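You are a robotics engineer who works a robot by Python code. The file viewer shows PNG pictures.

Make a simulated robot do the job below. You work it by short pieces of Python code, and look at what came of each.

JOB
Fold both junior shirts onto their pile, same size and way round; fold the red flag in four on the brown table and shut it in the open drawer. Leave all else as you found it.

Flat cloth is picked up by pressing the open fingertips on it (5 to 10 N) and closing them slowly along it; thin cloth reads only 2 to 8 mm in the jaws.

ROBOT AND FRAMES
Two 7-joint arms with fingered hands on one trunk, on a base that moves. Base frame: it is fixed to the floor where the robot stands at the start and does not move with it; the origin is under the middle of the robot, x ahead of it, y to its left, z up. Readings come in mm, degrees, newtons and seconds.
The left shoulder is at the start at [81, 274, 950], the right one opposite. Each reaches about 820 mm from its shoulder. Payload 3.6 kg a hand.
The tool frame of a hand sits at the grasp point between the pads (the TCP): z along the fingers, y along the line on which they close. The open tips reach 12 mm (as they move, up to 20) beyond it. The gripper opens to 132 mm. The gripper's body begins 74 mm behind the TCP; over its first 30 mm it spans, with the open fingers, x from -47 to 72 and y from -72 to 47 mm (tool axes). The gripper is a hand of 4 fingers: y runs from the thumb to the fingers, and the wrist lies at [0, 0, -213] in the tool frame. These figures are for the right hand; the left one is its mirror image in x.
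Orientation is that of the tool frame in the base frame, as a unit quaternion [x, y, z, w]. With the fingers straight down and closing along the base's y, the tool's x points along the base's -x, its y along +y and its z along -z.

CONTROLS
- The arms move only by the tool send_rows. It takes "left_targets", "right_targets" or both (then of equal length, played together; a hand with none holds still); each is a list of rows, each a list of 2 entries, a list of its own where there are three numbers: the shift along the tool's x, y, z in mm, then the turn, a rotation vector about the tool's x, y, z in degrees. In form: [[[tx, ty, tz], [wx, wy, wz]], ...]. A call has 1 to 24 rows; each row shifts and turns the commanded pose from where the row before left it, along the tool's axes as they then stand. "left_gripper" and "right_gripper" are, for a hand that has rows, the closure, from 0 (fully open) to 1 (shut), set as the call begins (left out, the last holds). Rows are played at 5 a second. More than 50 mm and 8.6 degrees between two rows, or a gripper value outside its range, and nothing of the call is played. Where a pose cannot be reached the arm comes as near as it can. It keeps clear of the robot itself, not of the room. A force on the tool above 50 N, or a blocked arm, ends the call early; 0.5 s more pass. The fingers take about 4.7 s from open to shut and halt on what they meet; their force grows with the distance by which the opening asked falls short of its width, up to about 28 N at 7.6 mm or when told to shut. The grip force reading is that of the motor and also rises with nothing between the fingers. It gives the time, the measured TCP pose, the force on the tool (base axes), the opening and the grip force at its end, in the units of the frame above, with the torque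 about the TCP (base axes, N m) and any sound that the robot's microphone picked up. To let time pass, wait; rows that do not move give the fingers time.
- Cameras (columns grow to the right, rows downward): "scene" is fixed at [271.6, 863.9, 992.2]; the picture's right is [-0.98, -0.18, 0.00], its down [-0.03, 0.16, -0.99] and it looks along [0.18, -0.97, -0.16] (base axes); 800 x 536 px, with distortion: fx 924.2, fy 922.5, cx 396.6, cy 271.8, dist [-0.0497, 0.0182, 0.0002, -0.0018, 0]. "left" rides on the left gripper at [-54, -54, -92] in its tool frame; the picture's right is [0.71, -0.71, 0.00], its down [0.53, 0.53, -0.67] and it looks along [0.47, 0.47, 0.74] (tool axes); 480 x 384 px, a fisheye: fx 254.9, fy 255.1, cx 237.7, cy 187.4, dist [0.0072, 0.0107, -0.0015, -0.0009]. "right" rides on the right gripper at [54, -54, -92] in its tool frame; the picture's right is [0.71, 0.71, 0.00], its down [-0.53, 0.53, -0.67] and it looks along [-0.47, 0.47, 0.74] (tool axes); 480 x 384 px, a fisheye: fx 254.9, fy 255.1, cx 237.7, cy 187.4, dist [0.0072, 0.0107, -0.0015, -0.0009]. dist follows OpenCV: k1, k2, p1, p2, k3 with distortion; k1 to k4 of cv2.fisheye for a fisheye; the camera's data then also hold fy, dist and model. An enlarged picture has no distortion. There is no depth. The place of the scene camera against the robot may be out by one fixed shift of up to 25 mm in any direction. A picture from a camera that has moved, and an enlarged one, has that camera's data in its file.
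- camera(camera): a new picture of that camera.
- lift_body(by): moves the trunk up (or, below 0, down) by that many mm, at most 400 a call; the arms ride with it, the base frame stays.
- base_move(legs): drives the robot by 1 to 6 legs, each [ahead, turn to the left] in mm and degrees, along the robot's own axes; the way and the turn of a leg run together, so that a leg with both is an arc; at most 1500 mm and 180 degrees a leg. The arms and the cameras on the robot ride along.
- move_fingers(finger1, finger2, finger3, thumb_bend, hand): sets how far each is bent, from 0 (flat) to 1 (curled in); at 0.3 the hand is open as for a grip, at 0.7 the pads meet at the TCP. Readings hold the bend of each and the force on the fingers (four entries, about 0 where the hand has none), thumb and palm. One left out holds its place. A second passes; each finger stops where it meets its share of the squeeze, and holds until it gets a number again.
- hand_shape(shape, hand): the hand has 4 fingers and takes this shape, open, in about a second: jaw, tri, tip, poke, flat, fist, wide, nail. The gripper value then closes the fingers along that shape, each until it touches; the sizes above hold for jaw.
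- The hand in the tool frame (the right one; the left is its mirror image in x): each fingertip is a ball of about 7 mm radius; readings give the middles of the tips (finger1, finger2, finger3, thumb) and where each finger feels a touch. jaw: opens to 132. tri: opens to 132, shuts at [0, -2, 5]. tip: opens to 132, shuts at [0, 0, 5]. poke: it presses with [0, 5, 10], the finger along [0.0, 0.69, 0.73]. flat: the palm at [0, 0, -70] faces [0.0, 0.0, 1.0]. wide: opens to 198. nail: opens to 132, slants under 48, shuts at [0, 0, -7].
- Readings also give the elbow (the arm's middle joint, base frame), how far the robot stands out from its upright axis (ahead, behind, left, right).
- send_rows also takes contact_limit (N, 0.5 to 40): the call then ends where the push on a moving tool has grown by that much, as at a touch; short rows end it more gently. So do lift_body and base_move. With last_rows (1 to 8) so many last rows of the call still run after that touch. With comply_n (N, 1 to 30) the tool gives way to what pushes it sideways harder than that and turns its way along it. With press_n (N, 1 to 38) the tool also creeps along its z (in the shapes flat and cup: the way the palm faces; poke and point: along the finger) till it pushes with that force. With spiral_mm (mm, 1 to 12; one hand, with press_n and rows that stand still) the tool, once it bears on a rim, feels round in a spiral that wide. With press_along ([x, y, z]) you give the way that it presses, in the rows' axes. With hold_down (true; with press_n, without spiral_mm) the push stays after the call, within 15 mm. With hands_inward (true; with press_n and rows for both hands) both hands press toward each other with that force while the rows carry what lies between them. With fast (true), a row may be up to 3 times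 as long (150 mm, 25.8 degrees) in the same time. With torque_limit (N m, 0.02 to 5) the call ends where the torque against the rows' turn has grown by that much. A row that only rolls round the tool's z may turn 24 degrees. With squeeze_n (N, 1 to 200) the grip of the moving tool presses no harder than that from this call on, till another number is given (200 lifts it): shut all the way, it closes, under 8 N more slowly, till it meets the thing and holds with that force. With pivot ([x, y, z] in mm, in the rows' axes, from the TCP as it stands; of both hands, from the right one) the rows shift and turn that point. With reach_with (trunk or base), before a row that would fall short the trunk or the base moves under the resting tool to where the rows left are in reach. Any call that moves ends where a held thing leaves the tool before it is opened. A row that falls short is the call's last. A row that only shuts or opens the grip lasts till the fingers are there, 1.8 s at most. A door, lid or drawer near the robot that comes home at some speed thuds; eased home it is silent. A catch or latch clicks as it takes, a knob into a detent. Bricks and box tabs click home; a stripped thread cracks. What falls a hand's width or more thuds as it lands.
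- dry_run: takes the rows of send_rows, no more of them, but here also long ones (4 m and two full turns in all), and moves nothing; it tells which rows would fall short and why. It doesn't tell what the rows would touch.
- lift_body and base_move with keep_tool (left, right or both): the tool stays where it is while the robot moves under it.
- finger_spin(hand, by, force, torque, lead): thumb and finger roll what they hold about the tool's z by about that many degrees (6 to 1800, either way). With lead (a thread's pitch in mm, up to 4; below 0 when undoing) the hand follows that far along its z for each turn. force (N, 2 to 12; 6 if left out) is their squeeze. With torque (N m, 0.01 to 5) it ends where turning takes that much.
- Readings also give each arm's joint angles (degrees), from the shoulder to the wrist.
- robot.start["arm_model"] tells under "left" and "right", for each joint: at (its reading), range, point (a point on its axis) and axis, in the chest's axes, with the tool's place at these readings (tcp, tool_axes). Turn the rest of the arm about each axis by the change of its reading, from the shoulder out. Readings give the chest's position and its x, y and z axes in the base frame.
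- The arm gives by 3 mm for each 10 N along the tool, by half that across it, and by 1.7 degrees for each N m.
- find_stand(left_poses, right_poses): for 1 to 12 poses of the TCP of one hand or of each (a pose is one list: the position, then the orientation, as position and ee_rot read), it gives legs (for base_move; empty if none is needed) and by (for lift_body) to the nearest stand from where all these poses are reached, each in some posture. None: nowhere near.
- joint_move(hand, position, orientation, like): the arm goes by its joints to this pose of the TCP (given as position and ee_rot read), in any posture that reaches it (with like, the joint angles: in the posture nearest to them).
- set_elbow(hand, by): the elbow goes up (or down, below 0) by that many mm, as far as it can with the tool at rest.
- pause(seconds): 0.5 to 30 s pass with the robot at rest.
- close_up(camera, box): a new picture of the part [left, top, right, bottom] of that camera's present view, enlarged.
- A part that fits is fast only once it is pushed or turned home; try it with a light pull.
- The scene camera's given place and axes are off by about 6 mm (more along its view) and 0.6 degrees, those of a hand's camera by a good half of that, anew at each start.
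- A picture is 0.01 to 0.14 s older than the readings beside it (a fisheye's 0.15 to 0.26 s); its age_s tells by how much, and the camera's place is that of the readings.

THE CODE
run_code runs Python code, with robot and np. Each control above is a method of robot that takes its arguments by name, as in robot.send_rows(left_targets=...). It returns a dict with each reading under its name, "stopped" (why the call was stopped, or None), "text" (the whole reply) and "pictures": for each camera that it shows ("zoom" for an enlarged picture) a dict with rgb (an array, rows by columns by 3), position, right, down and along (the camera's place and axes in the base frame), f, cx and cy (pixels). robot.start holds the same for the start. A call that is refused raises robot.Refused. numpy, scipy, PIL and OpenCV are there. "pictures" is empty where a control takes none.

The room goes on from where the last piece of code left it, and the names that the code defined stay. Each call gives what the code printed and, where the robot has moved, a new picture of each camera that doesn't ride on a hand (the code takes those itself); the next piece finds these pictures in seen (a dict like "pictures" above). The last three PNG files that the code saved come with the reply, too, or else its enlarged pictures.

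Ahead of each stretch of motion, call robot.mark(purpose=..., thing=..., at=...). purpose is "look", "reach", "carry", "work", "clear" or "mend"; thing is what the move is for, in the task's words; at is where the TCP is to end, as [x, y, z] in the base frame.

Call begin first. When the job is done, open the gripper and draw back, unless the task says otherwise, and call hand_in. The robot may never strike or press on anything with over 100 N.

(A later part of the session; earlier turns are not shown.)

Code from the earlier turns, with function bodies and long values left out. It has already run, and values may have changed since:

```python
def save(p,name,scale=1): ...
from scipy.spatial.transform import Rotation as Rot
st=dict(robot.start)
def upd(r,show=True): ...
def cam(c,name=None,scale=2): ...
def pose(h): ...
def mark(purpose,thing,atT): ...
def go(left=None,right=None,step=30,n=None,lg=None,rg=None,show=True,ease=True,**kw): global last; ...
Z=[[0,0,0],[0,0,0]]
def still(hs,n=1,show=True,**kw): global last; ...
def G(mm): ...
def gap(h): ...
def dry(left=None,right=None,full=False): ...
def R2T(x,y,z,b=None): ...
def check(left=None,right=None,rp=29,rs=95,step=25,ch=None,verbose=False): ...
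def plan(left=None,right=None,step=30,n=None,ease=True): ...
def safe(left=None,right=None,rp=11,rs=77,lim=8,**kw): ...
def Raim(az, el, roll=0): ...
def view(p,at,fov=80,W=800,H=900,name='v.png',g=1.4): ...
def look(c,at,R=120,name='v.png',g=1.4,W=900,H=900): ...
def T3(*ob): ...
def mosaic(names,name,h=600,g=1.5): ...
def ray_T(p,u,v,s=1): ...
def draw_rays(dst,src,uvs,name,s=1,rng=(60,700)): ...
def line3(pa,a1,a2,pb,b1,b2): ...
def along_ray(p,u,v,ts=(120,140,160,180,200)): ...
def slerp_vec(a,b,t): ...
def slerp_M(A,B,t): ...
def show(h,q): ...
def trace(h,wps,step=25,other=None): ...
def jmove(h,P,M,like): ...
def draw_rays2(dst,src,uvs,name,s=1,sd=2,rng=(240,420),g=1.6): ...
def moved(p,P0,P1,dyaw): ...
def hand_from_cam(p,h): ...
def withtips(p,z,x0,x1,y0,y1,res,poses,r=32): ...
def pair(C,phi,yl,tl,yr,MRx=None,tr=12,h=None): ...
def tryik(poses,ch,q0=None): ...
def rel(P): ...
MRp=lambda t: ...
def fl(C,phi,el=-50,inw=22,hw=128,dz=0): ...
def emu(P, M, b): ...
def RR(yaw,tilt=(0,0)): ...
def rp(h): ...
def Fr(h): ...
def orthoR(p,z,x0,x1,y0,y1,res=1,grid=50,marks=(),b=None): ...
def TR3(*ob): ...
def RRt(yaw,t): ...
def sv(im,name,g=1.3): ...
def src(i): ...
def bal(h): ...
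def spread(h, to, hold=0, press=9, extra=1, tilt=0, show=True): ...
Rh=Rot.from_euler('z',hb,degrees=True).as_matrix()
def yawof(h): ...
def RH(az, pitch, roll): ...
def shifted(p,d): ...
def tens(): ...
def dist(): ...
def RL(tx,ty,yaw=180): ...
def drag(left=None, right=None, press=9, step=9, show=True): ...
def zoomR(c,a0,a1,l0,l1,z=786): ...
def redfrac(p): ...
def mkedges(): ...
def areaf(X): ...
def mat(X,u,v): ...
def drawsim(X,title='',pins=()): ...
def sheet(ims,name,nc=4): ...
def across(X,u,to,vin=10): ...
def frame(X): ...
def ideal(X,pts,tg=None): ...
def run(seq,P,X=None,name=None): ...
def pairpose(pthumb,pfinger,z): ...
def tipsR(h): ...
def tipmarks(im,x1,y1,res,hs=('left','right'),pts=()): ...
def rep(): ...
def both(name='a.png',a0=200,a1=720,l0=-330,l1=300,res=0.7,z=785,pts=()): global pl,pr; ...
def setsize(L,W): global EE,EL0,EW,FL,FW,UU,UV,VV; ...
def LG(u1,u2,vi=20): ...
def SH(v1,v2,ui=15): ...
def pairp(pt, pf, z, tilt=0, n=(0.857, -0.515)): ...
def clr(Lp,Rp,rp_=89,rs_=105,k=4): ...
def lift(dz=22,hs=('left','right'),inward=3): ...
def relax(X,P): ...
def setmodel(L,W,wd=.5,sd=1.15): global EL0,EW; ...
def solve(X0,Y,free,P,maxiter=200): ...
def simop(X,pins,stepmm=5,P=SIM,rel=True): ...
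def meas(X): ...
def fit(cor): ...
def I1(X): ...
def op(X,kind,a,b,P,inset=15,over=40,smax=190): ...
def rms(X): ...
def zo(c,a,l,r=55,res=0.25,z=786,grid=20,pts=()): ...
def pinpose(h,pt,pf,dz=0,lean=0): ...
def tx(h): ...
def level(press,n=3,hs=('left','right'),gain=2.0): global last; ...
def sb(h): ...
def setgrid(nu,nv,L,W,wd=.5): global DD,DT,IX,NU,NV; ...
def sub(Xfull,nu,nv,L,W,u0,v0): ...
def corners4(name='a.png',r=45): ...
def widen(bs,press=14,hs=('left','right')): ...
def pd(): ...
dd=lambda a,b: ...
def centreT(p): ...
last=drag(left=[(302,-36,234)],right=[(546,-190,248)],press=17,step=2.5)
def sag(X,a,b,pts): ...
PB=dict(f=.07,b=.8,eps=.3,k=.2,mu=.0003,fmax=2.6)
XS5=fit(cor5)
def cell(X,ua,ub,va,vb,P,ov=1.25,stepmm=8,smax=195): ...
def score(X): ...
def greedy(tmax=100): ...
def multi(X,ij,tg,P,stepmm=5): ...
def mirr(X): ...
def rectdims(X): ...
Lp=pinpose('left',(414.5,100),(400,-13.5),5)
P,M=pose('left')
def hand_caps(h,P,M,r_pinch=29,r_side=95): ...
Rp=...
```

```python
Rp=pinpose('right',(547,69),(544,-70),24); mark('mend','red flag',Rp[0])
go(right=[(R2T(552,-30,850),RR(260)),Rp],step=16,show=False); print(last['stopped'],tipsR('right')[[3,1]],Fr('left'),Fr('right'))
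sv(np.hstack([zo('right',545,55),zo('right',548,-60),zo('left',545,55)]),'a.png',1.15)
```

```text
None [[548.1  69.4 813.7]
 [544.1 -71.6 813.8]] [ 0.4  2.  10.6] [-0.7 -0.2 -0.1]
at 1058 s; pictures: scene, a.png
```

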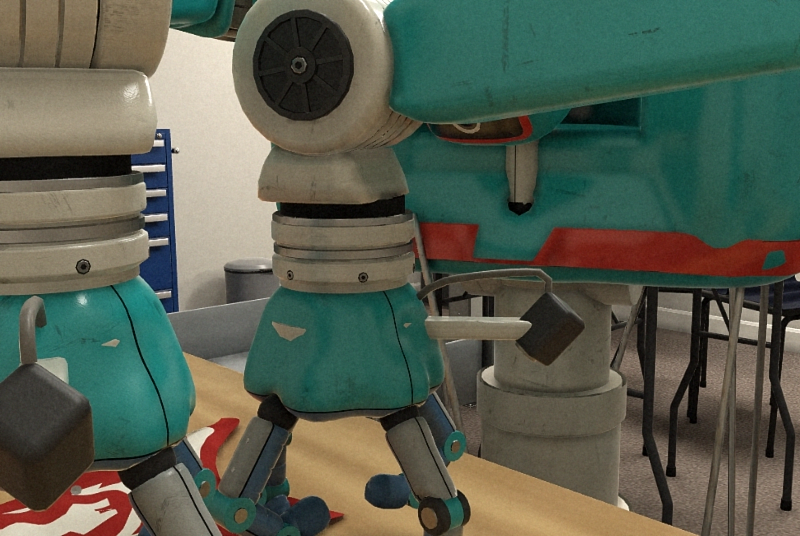

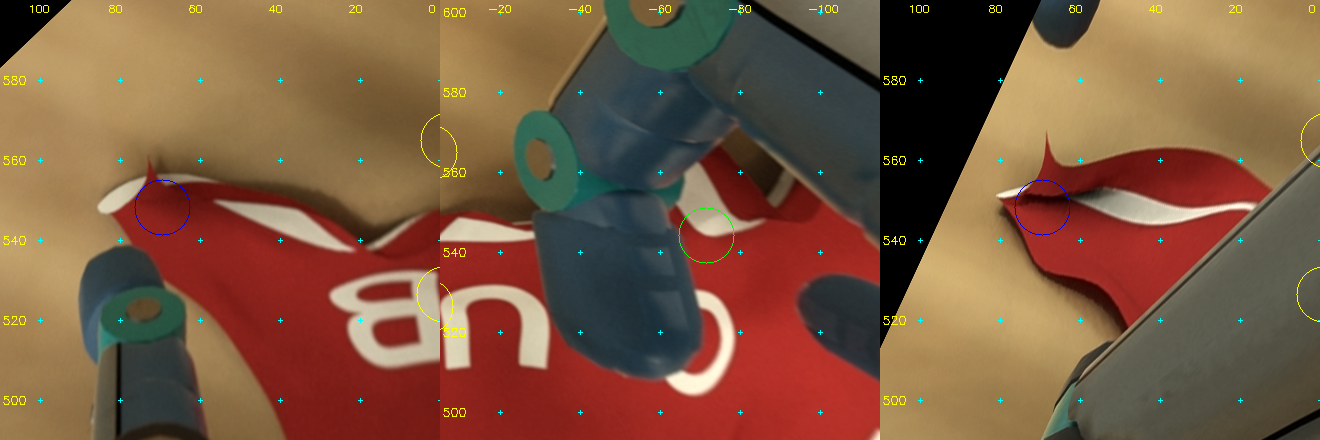

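```python
setgrid(21,14,450,300); P=dict(PB,fmax=99)
X6,_,_=simop(XS5,[((414.5,100),(428,71)),((400,-13.5),(380,-36))],P=P)
A_,F_=np.array((428,71.)),np.array((380,-36.)); B_,N_=mat(X6,8,278),mat(X6,222,275); print(B_,N_)
ims=[drawsim(X6,'now')]
def u_(v): return v/np.linalg.norm(v)
for nm,(dt,df) in (('sym',((39,39),(26,26))),('thumb',((39,0),(26,0))),('mix',((39,22),(26,10)))):
    e1=u_(A_-F_); e2=u_(B_-N_); q=[A_+e1*dt[0],F_-e1*dt[1],B_+e2*df[0],N_-e2*df[1]]
    X,F,_=simop(X6,list(zip([A_,F_,B_,N_],q)),P=P,rel=False)
    cin=(q[1]+q[3])/2; n=u_(q[3]-q[1]); e=np.array([-n[1],n[0]]); s1=np.linalg.norm(q[0]-q[1]); s2=np.linalg.norm(q[2]-q[3])
    t=[cin-n*150+e*s1*.98,cin-n*122,cin+n*150+e*s2*.98,cin+n*122]
    X,F,_=simop(X,list(zip(q,t)),P=P); print(nm,F,round(areaf(X),2),I1(X),mirr(X)); ims.append(drawsim(X,nm,list(zip(q,t))))
sheet(ims,'sim.png')
```

```text
[568.08  58.95] [543.96 -79.56]
sym [2.7 2.6 2.5 2.8] 0.4 0.606 (np.float64(29.0), array([24., 27., 42.]))
thumb [2.2 2.5 2.2 2.6] 0.37 0.58 (np.float64(31.0), array([50., 19., 57.]))
mix [2.4 2.4 2.3 2.7] 0.38 0.589 (np.float64(25.0), array([19., 17., 36.]))
at 1058 s; pictures: sim.png
```

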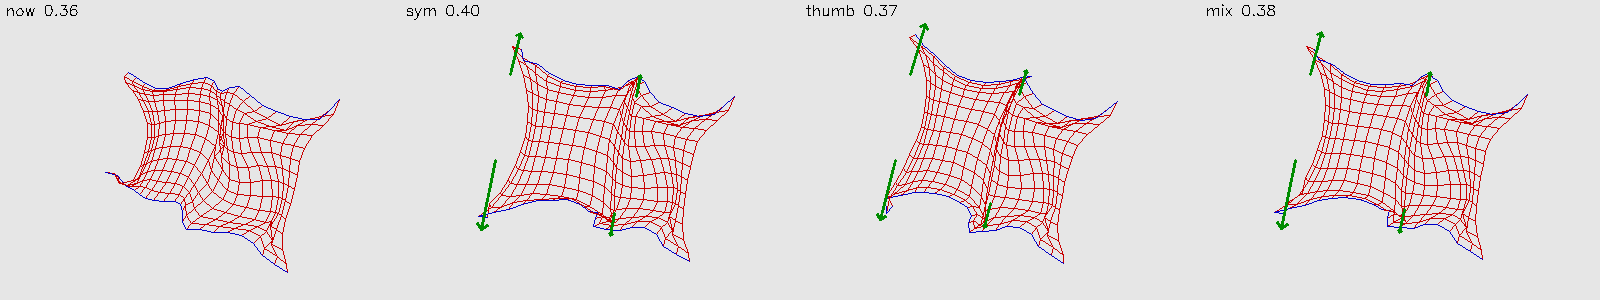

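```python
Rp=pinpose('right',(548,67.5),(545.5,-73.5),5)
go(right=[Rp],step=8,show=False); still(('left','right'),5,press_n=10,show=False); level(11,2,gain=0.8); print(sb('left'),'|',sb('right'))
widen(((0.32,None),(0.26,0.26)),press=12); widen((0.2,0.15),press=14); print(pd()); both('b.png',a0=200,a1=660,l0=-330,l1=200,res=0.6)
```

```text
left N11.0 f6.7 t4.3 gap 116 bend [0.76, 0.4, 0.77, 0.4] | right N11.1 f4.5 t6.6 gap 144 bend [0.77, 0.31, 0.76, 0.33]
(0.32, None)  after left N11.4 f6.6 t4.8 gap 137 ben | right N10.6 f4.1 t6.5 gap 144 be => left N13.1 f8.0 t5.1 gap 141 ben | right N11.6 f5.1 t6.5 gap 144 be
(0.26, 0.26)  after left N6.6 f4.0 t2.6 gap 157 bend | right N7.8 f3.1 t4.7 gap 158 ben => left N11.5 f6.0 t5.5 gap 158 ben | right N13.0 f7.6 t5.4 gap 159 be
0.2  after left N5.1 f2.5 t2.6 gap 169 bend | right N4.3 f2.2 t2.1 gap 174 ben => left N12.6 f5.7 t6.9 gap 172 ben | right N13.3 f7.0 t6.3 gap 174 be
0.15  after left N7.5 f3.6 t3.9 gap 178 bend | right N7.6 f3.0 t4.6 gap 184 ben => left N12.6 f5.9 t6.7 gap 182 ben | right N13.4 f6.5 t6.9 gap 184 be
thumbs 108 fingers 183
at 1072 s; pictures: scene, b.png
```

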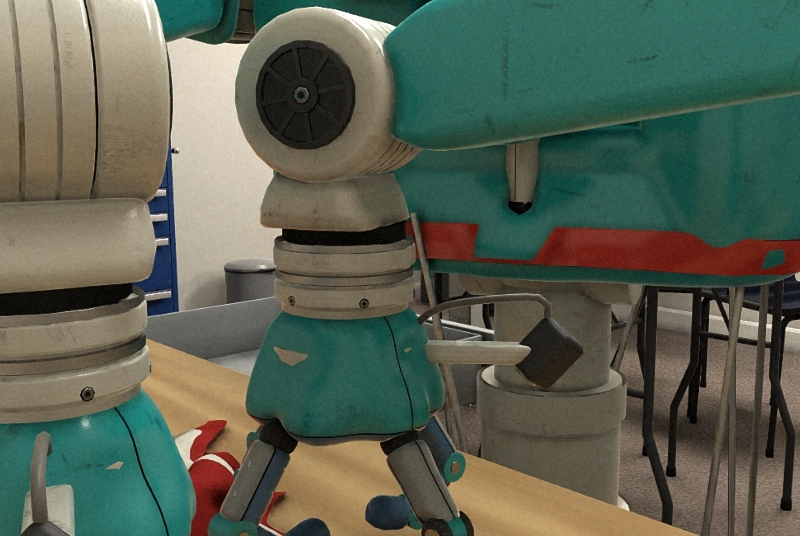

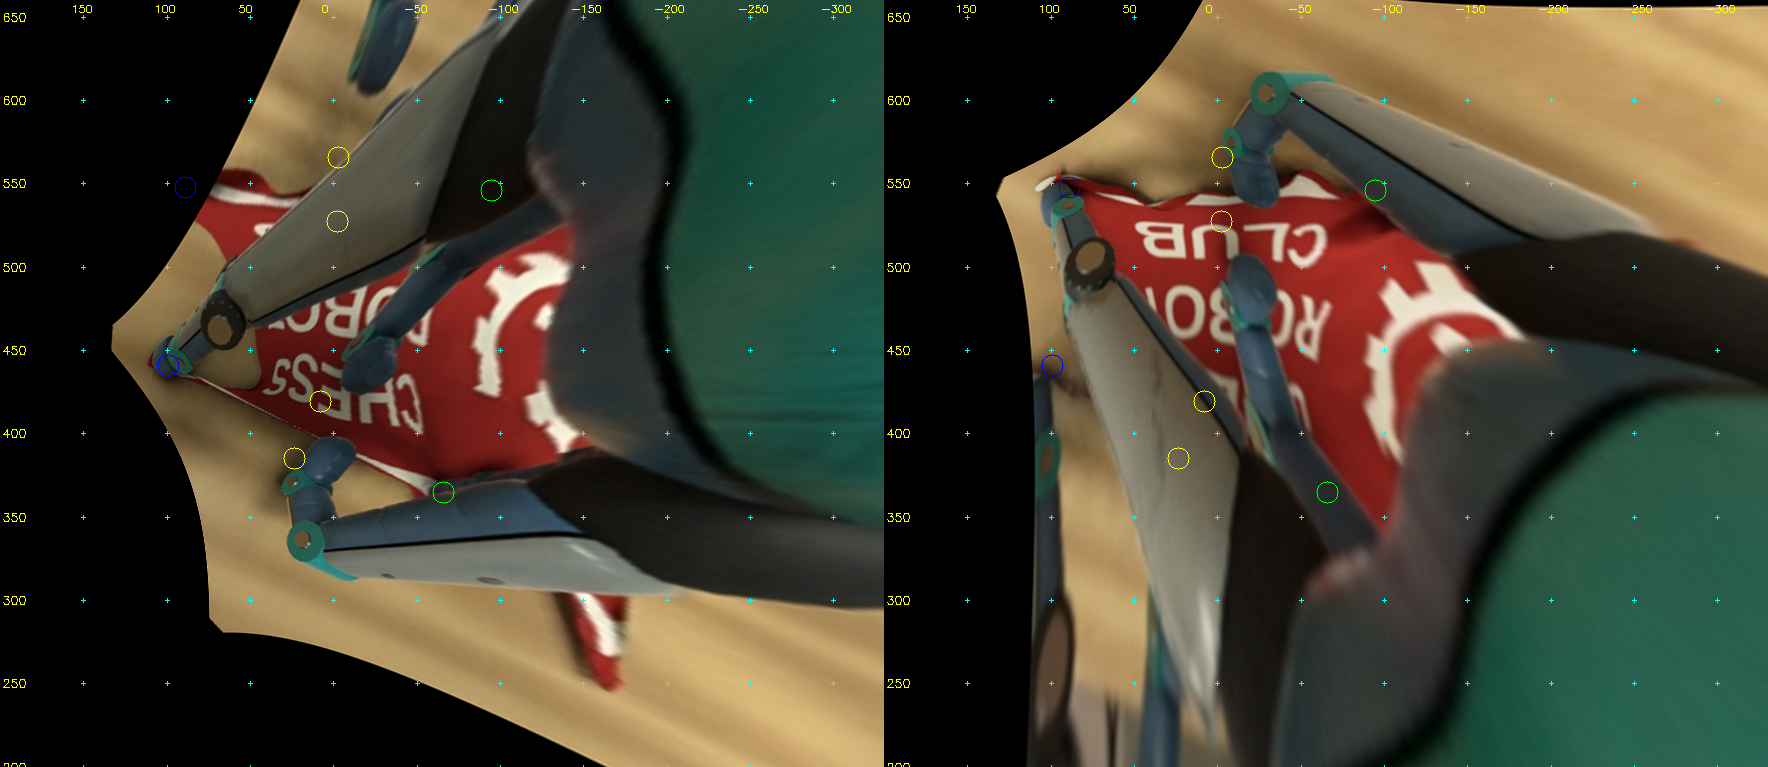

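```python
def cy(pt,pf):
    t=np.array(pt,float); f=np.array(pf,float); d=f-t; c=(t+f)/2; return (c[0],c[1],np.degrees(np.arctan2(d[1],d[0]))%360)
W1=dict(left=[cy((408,112),(342,-58))],right=[cy((595,55),(553,-124))]); print(W1)
mark('mend','red flag',R2T(355,34,780))
last=drag(**W1,press=13,step=4); print(sb('left'),'|',sb('right')); print(pd()); both('b.png',a0=200,a1=660,l0=-330,l1=200,res=0.6)
```

```text
{'left': [(np.float64(375.0), np.float64(27.0), np.float64(248.78203042322139))], 'right': [(np.float64(574.0), np.float64(-34.5), np.float64(256.7951672676865))]}
n 3 hands (-15.4, 'sideA', 'sideB', 1) arms (48.0, 'wrist', 'fore', 0) ik err 0.0 q end {'left': [78, 25, -82, 100, -103, 81, 160], 'right': [85, 7, -79, 33, -91, 79, -35]}
NOT RUN
left N12.6 f5.9 t6.7 gap 182 bend [0.76, 0.13, 0.77, 0.22] | right N13.4 f6.5 t6.9 gap 184 bend [0.77, 0.1, 0.76, 0.22]
thumbs 108 fingers 183
at 1072 s; pictures: b.png
```

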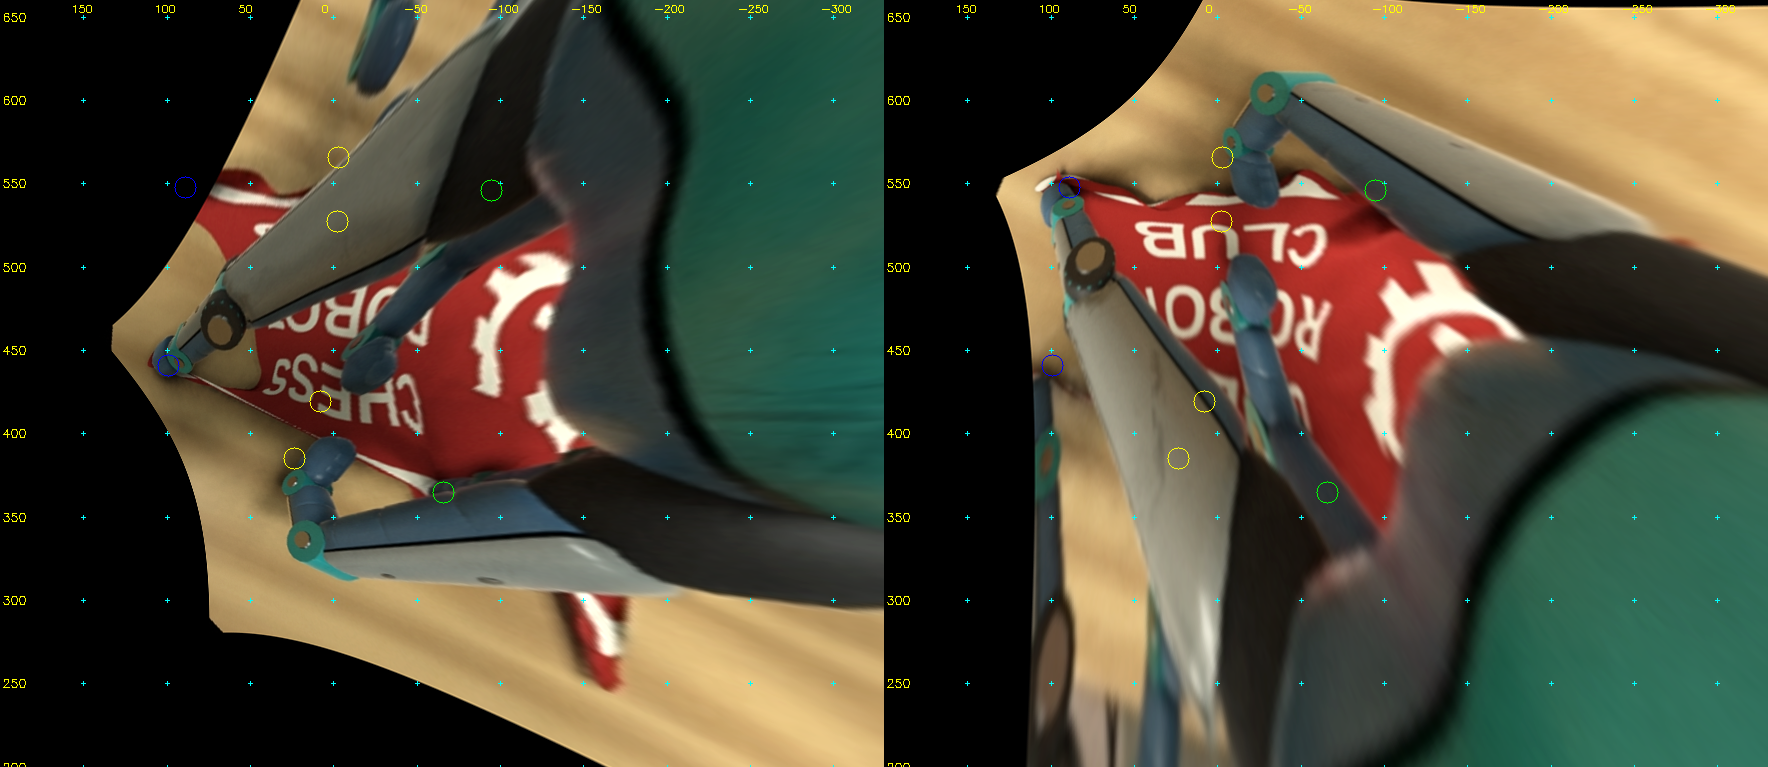

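```python
def fingers():
    rp_={};rs_={}
    for h in('left','right'):
        T=np.array(st[h+'_fingertips']); rp_[h]=float(max(abs(T[1,1]),abs(T[3,1]))); r=float(max(abs(T[0,0]),abs(T[2,0]))); rs_[h]=-1 if (r<30 and T[0,2]<-15) else r
    return dict(rp=rp_,rs=rs_)
def drag(left=None,right=None,press=9,step=9,show=True):
    W={}
    for h,w in (('left',left),('right',right)):
        P,M=pose(h)
        if w is not None:
            tl=RR(yawof(h)).T@M; tl=Rot.from_rotvec([Rot.from_matrix(tl).as_rotvec()[0],0,0]).as_matrix()   # keep the levelling
            W[h]=[(R2T(p[0],p[1],P[2]),RR(p[2])@tl if len(p)>2 else M) for p in w]
    c=check(**W,**fingers()); r=dry(**W)
    if c<8 or not r['text'].startswith('every'): print('NOT RUN'); return last
    out,rr=plan(W.get('left'),W.get('right'),step,None,True); n=len(next(iter(rr.values())))
    for h in ('left','right'):
        if h not in rr: rr[h]=[Z]*n
    k=int(np.ceil(n/24)); per=int(np.ceil(n/k))
    for i in range(0,n,per):
        r=upd(robot.send_rows(left_targets=rr['left'][i:i+per],right_targets=rr['right'][i:i+per],press_n=press),False)
        if r['stopped']: break
    if show: print(r['stopped'],rp('left'),rp('right'),'d',dist(),Fr('left'),Fr('right'),'tension',tens())
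    return r
last=drag(**W1,press=13,step=4); print(sb('left'),'|',sb('right')); print(pd()); both('b.png',a0=200,a1=660,l0=-330,l1=200,res=0.6)
```

```text
n 3 hands (32.2, 'sideA', 'sideB', 0) arms (48.6, 'wrist', 'fore', 0) ik err 0.0 q end {'left': [78, 26, -82, 100, -103, 81, 159], 'right': [85, 7, -79, 34, -91, 78, -35]}
[2 rows] every row is in reach
None [377.7  26.7 780.8] [572.7 -31.9 782.9] d 203.6 [ 5.4 -0.5 12.5] [-5.1  2.9 13.7] tension (5.4, 5.6)
left N12.5 f6.9 t5.6 gap 185 bend [0.76, 0.1, 0.77, 0.19] | right N13.7 f7.4 t6.3 gap 188 bend [0.77, 0.1, 0.76, 0.2]
thumbs 191 fingers 216
at 1076 s; pictures: scene, b.png
```

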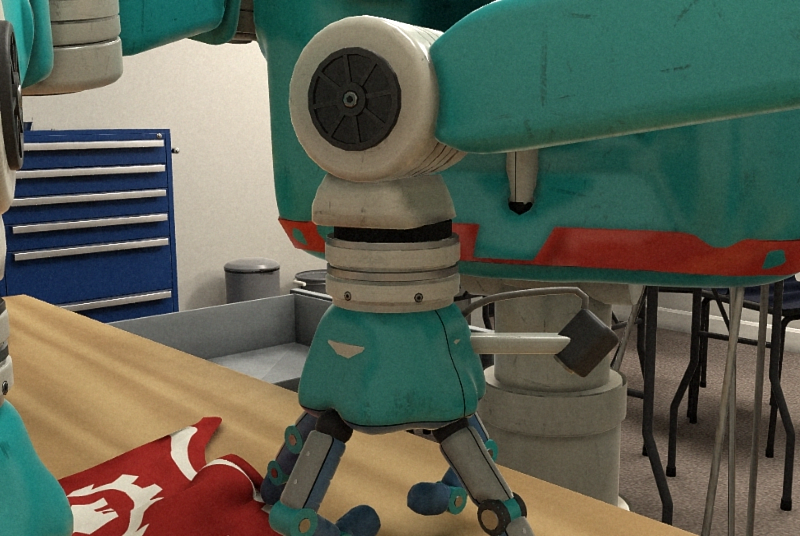

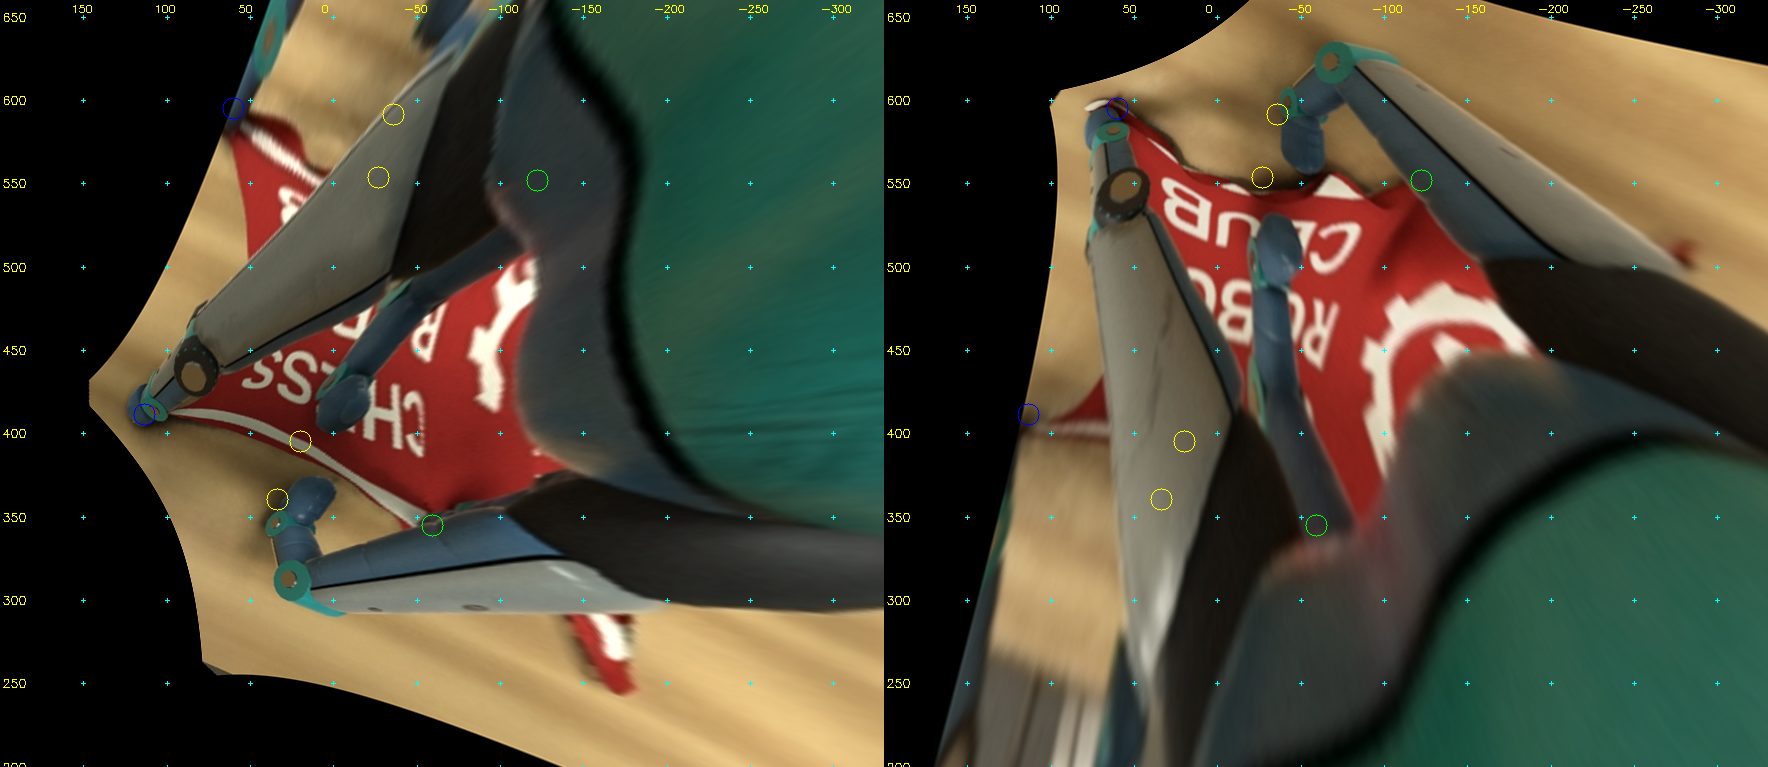

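```python
W2=dict(left=[cy((384,122),(324,-52))],right=[cy((636,2),(541,-157))])
last=drag(**W2,press=14,step=4); print(sb('left'),'|',sb('right')); print(pd()); both('b.png',a0=200,a1=680,l0=-330,l1=200,res=0.6)
```

```text
n 4 hands (79.5, 'sideA', 'sideB', 0) arms (91.4, 'wrist', 'fore', 0) ik err 0.0 q end {'left': [77, 27, -82, 106, -105, 82, 165], 'right': [84, 13, -79, 36, -91, 78, -20]}
[3 rows] every row is in reach
stopped in row 22 (left hand): the held thing left the tool; the commanded pose is now the measured one [357.7  35.1 781.9] [587.6 -73.7 785. ] d 254.4 [1.4 0.3 6.3] [-1.7 -0.   3.9] tension (1.2, 1.5)
left N6.3 f3.0 t3.3 gap 180 bend [0.76, 0.13, 0.77, 0.29] | right N3.9 f1.7 t2.2 gap 183 bend [0.77, 0.12, 0.76, 0.22]
thumbs 272 fingers 238
at 1081 s; pictures: scene, b.png
```

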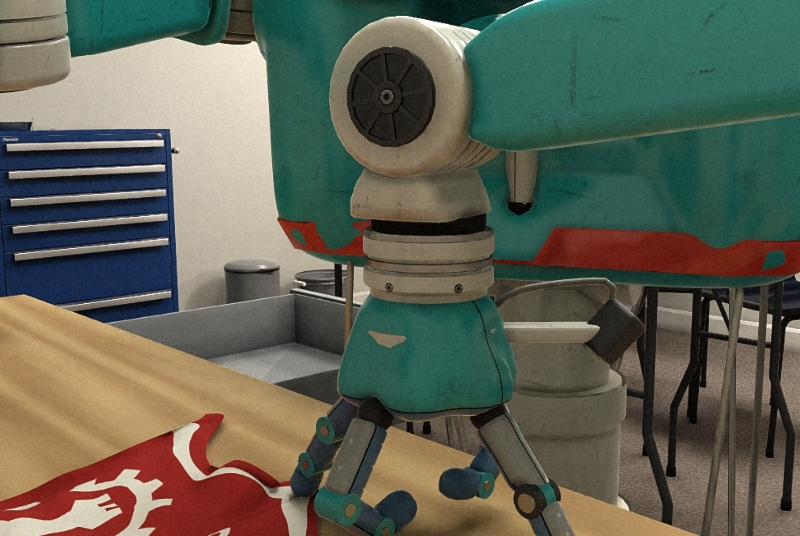

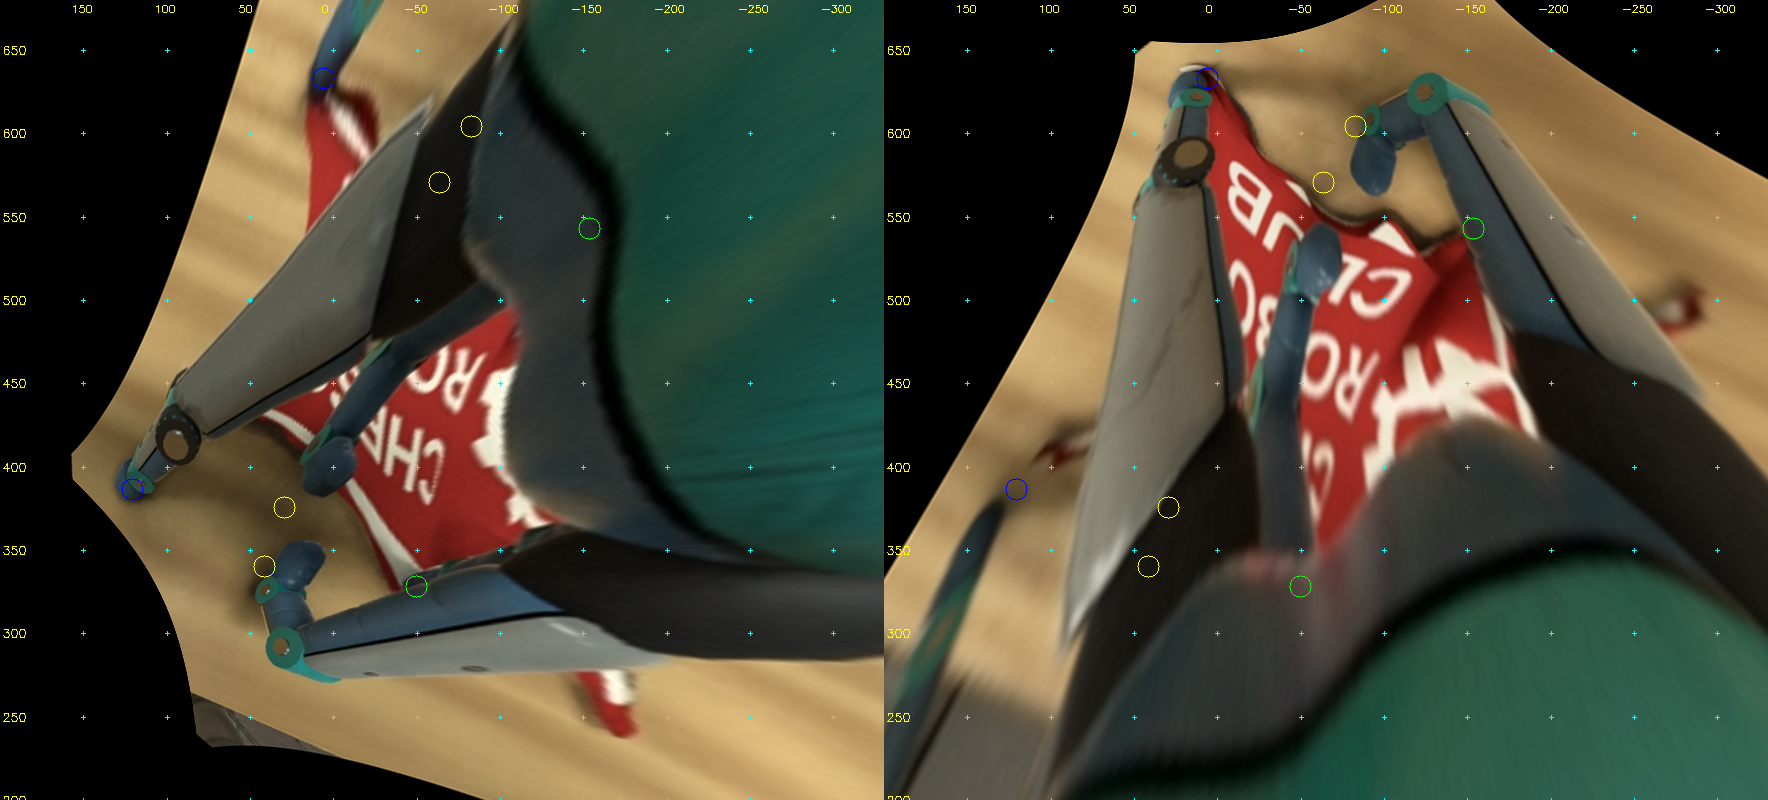

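```python
mark('mend','red flag',R2T(400,100,950))
lift(22,inward=6); print(last['stopped'])
if last['stopped']: lift(15); print(last['stopped'])
safe(left=[(R2T(385,120,970),RR(205))],right=[(R2T(520,-150,970),RR(205))],step=28,**fingers())
both('b.png',a0=200,a1=680,l0=-330,l1=230,res=0.6)
```

```text
stopped in row 2 (right hand): the held thing left the tool; the commanded pose is now the measured one
None
n 8 hands (103.9, 'sideA', 'sideB', 0) arms (139.5, 'wrist', 'fore', 0) ik err 0.0 q end {'left': [90, 48, -65, 114, -81, 95, 110], 'right': [94, 44, -73, 82, -82, 93, 33]}
[7 rows] every row is in reach
t=1085.7 stop=None baseT=[-192.8  647.9   23.6] chestz=1096.3
 left: T=[111.8 912.1 968.6] z_ax=[ 0.  0. -1.] y_ax=[-0.66 -0.75 -0.01] F=[-0.5 -0.   0.3] open=78.9 ff=0.0 q=[90, 48, -65, 114, -81, 95, 110]
 right: T=[342.9 718.5 970.1] z_ax=[ 0.  0. -1.] y_ax=[-0.66 -0.75 -0.  ] F=[-0.7 -0.5  0.1] open=79.5 ff=0.0 q=[94, 44, -73, 82, -82, 93, 33]
  >> stops so far: 2, the hardest at 73 N
at 1086 s; pictures: scene, b.png
```

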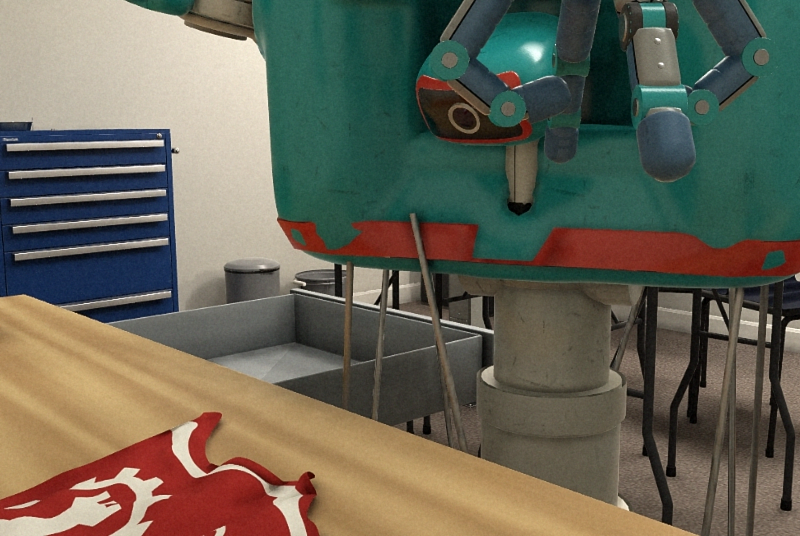

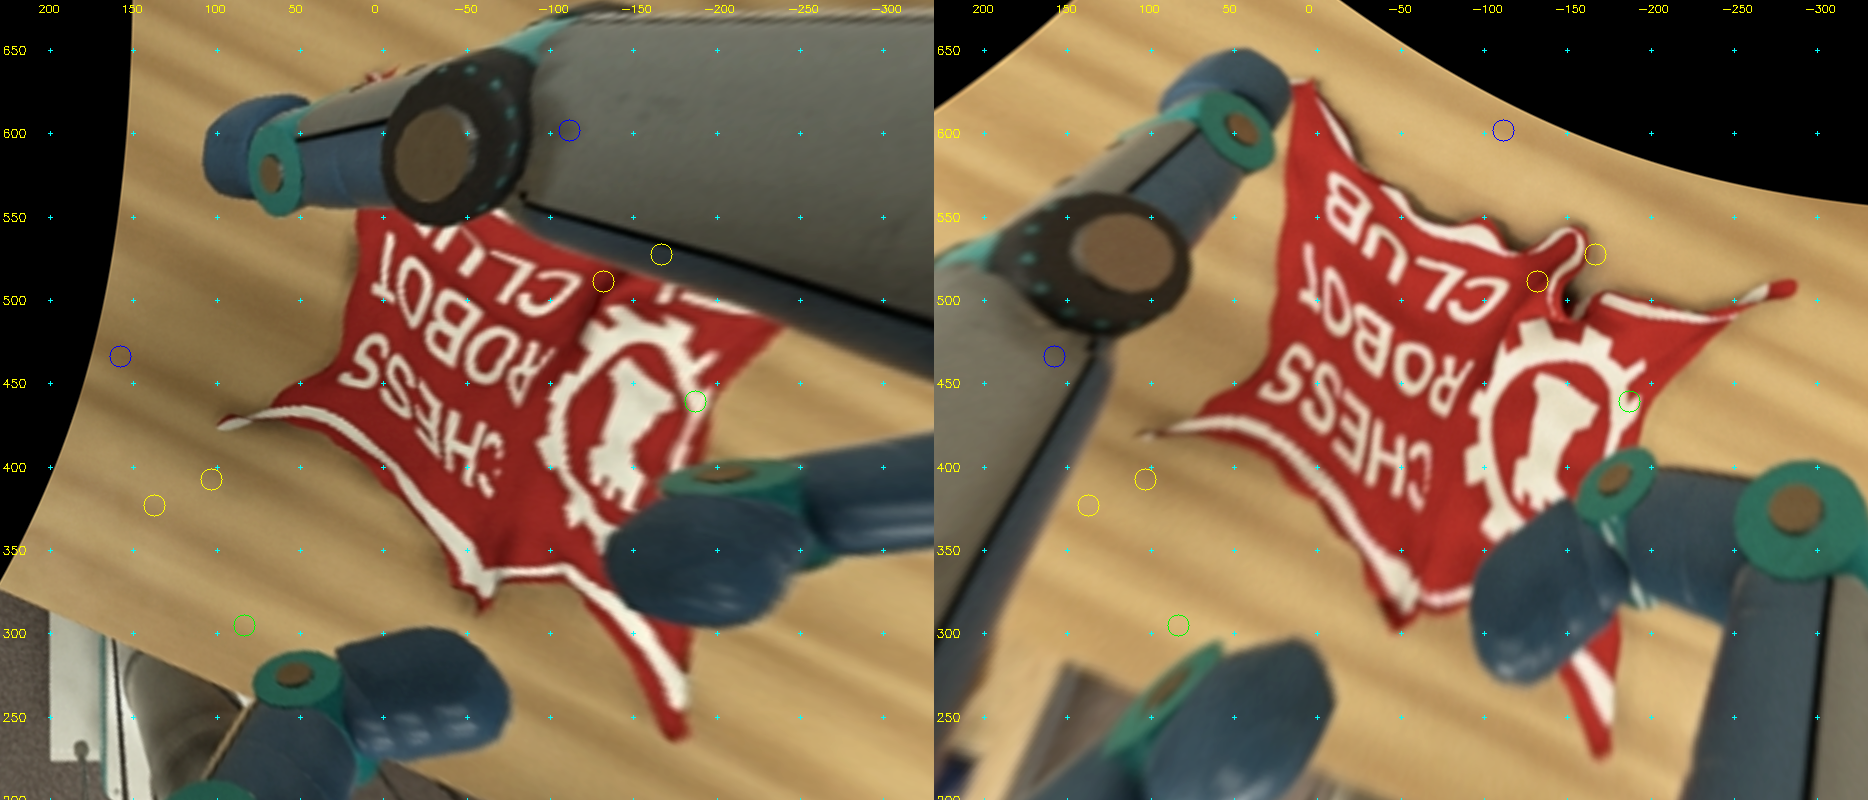

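```python
mark('reach','red flag',R2T(516,4,800))
for h in('left','right'): upd(robot.hand_shape(shape='tip',hand=h),False)
Lp=(R2T(515,4,835),RR(165)); Rp=(R2T(405,-179,835),RR(163))
safe(left=[(R2T(490,60,900),RR(175)),Lp],right=[(R2T(430,-185,900),RR(172)),Rp],rp=36,rs=96,step=18,lg=G(52),rg=G(52)); rep()
sv(np.hstack([zo('left',515,0,r=70,res=0.22),zo('right',405,-175,r=70,res=0.22)]),'a.png',1.15)
```

```text
n 9 hands (38.1, 'sideA', 'sideB', 8) arms (125.5, 'fore', 'wrist', 8) ik err 0.0 q end {'left': [87, 16, -76, 62, -94, 85, 48], 'right': [79, 54, -80, 114, -95, 80, 94]}
[8 rows] every row is in reach
t=1091.1 stop=None baseT=[-192.8  647.9   23.6] chestz=1096.3
 left: T=[276.6 858.  834.1] z_ax=[-0. -0. -1.] y_ax=[-0.99 -0.15  0.  ] F=[-0.2  0.3  0.4] open=51.6 ff=0.2 q=[87, 16, -75, 62, -94, 85, 48]
 right: T=[250.  646.6 835.1] z_ax=[-0.01 -0.   -1.  ] y_ax=[-0.99 -0.12  0.01] F=[-0.9 -0.6 -0.2] open=51.0 ff=0.0 q=[79, 54, -79, 114, -95, 80, 93]
  >> stops so far: 2, the hardest at 73 N
None d 213.1 tens (-0.3, -0.7)
  left [514.2   4.6 834.1] yaw 165.1 F [-0.1  0.4  0.4] tq [-0.01 -0.02  0.03] [0.0, 0.0, 0.0, 0.1, 0.1, 0.0] [0.06, 0.54, 0.11, 0.54] [[538.4, 98.0, 843.9], [483.2, 12.9, 829.7], [491.1, -82.4, 838.7], [546.3, -4.1, 829.4]]
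  right [ 405.3 -178.5  835.1] yaw 163.2 F [-1.1 -0.2 -0.2] tq [-0.   -0.16  0.01] [0.1, 0.1, 0.0, 0.1, 0.1, 0.0] [0.06, 0.54, 0.07, 0.55] [[378.1, -268.0, 843.1], [373.6, -169.4, 830.2], [432.8, -88.7, 841.3], [436.1, -187.4, 829.1]]
at 1091 s; pictures: scene, a.png
```

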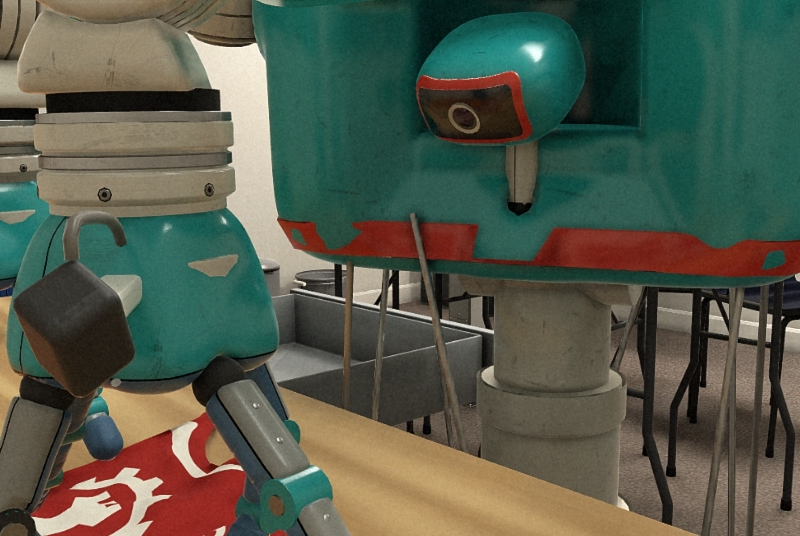

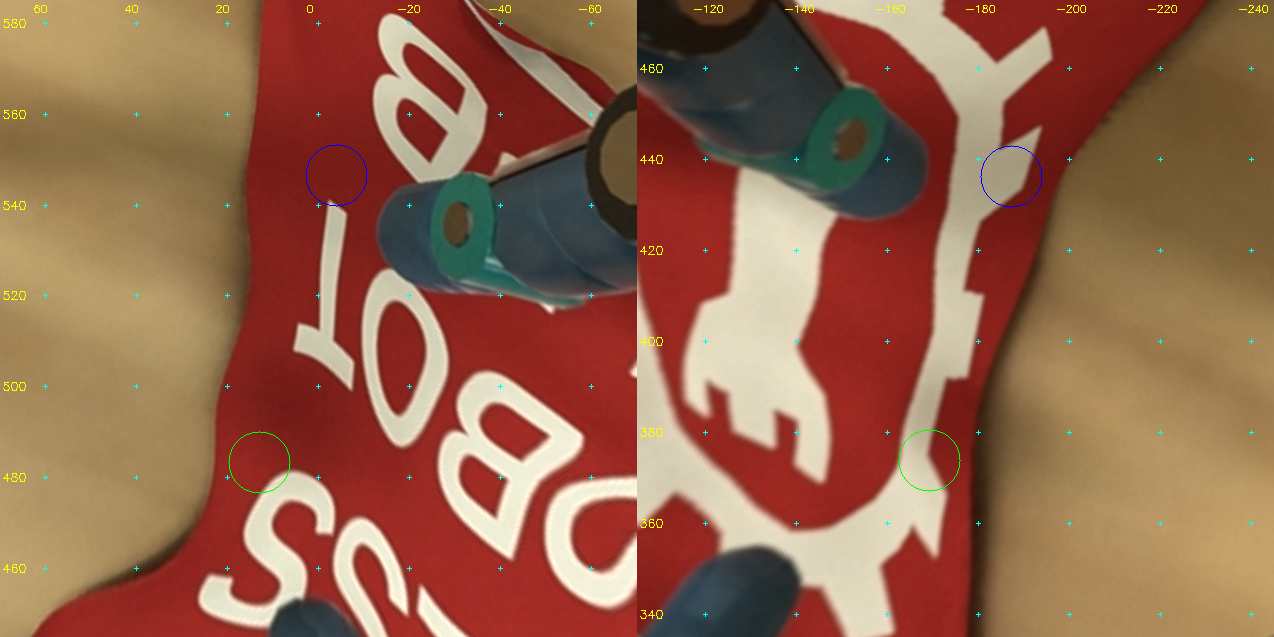

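```python
Lp=pinpose('left',(547,-4.5),(483,7),5); Rp=pinpose('right',(442,-185),(380,-166),5)
go(left=[Lp],right=[Rp],step=10,show=False); still(('left','right'),5,press_n=6,show=False); level(7,2,gain=1.5); print(sb('left'),'|',sb('right'))
still(('left','right'),9,press_n=7,left_gripper=1,right_gripper=1,squeeze_n=10,show=False); rep(); print(gap('left'),gap('right'),st['left_opening'],st['right_opening'],st['left_finger_force'],st['right_finger_force'])
sv(np.hstack([zo('left',515,0,r=70,res=0.22),zo('right',405,-175,r=70,res=0.22)]),'a.png',1.15)
```

```text
left N6.1 f3.6 t2.5 gap 66 bend [0.06, 0.54, 0.11, 0.54] | right N8.7 f7.6 t1.1 gap 65 bend [0.06, 0.55, 0.07, 0.54]
None d 203.9 tens (0.1, 0.5)
  left [514.8   0.5 794.3] yaw 169.8 F [ 0.2 -0.1  7.9] tq [-0.02 -0.1   0.02] [0.1, 0.0, 0.0, 0.0, 0.0, 0.0] [0.27, 0.67, 0.21, 0.7] [[528.7, 75.5, 790.5], [503.5, 2.7, 788.3], [501.2, -78.1, 792.4], [517.0, 0.3, 787.8]]
  right [ 411.8 -175.4  796.7] yaw 162.8 F [0.5 0.4 5.1] tq [ 0.03 -0.13 -0.01] [0.1, 0.0, 0.0, 0.0, 0.0, 0.0] [0.26, 0.68, 0.17, 0.7] [[389.8, -248.7, 792.3], [403.1, -172.4, 790.4], [437.2, -93.8, 796.7], [413.8, -176.7, 790.5]]
13.7 11.5 0.0 0.0 10.7 9.4
at 1099 s; pictures: scene, a.png
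```

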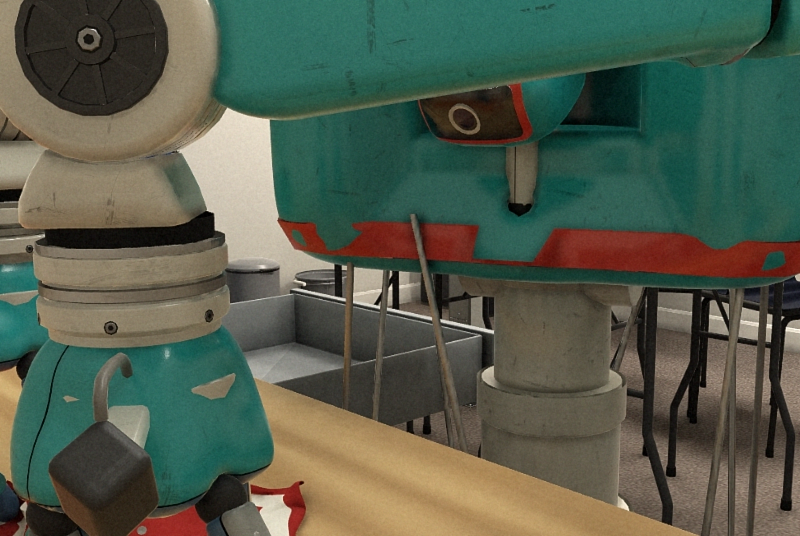

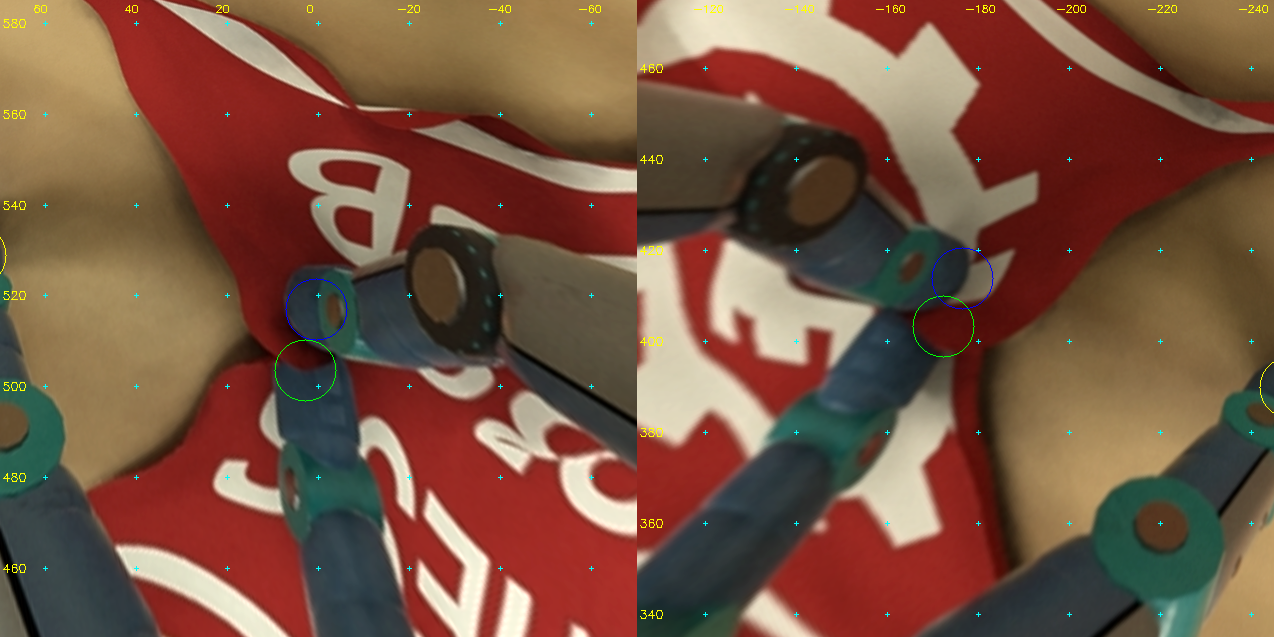

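```python
mark('work','red flag',R2T(520,20,985))
go(left=[(R2T(516,3,822),RR(167))],right=[(R2T(410,-178,824),RR(161))],step=7,show=False); print(last['stopped'],gap('left'),gap('right'),st['left_finger_force'],st['right_finger_force'],st['left_finger forces'],st['right_finger forces'],Fr('left'),Fr('right'))
save(cam('left'),'a.png',2); save(cam('right'),'b.png',2)
```

```text
None 13.7 11.5 10.1 9.6 [0.0, 0.0, 0.1, 0.0, 0.0, 0.1] [0.0, 0.0, 0.1, 0.1, 0.0, 0.0] [-0.5  0.1  0.5] [-0.8 -0.4 -0.5]
at 1101 s; pictures: scene, a.png, b.png
```

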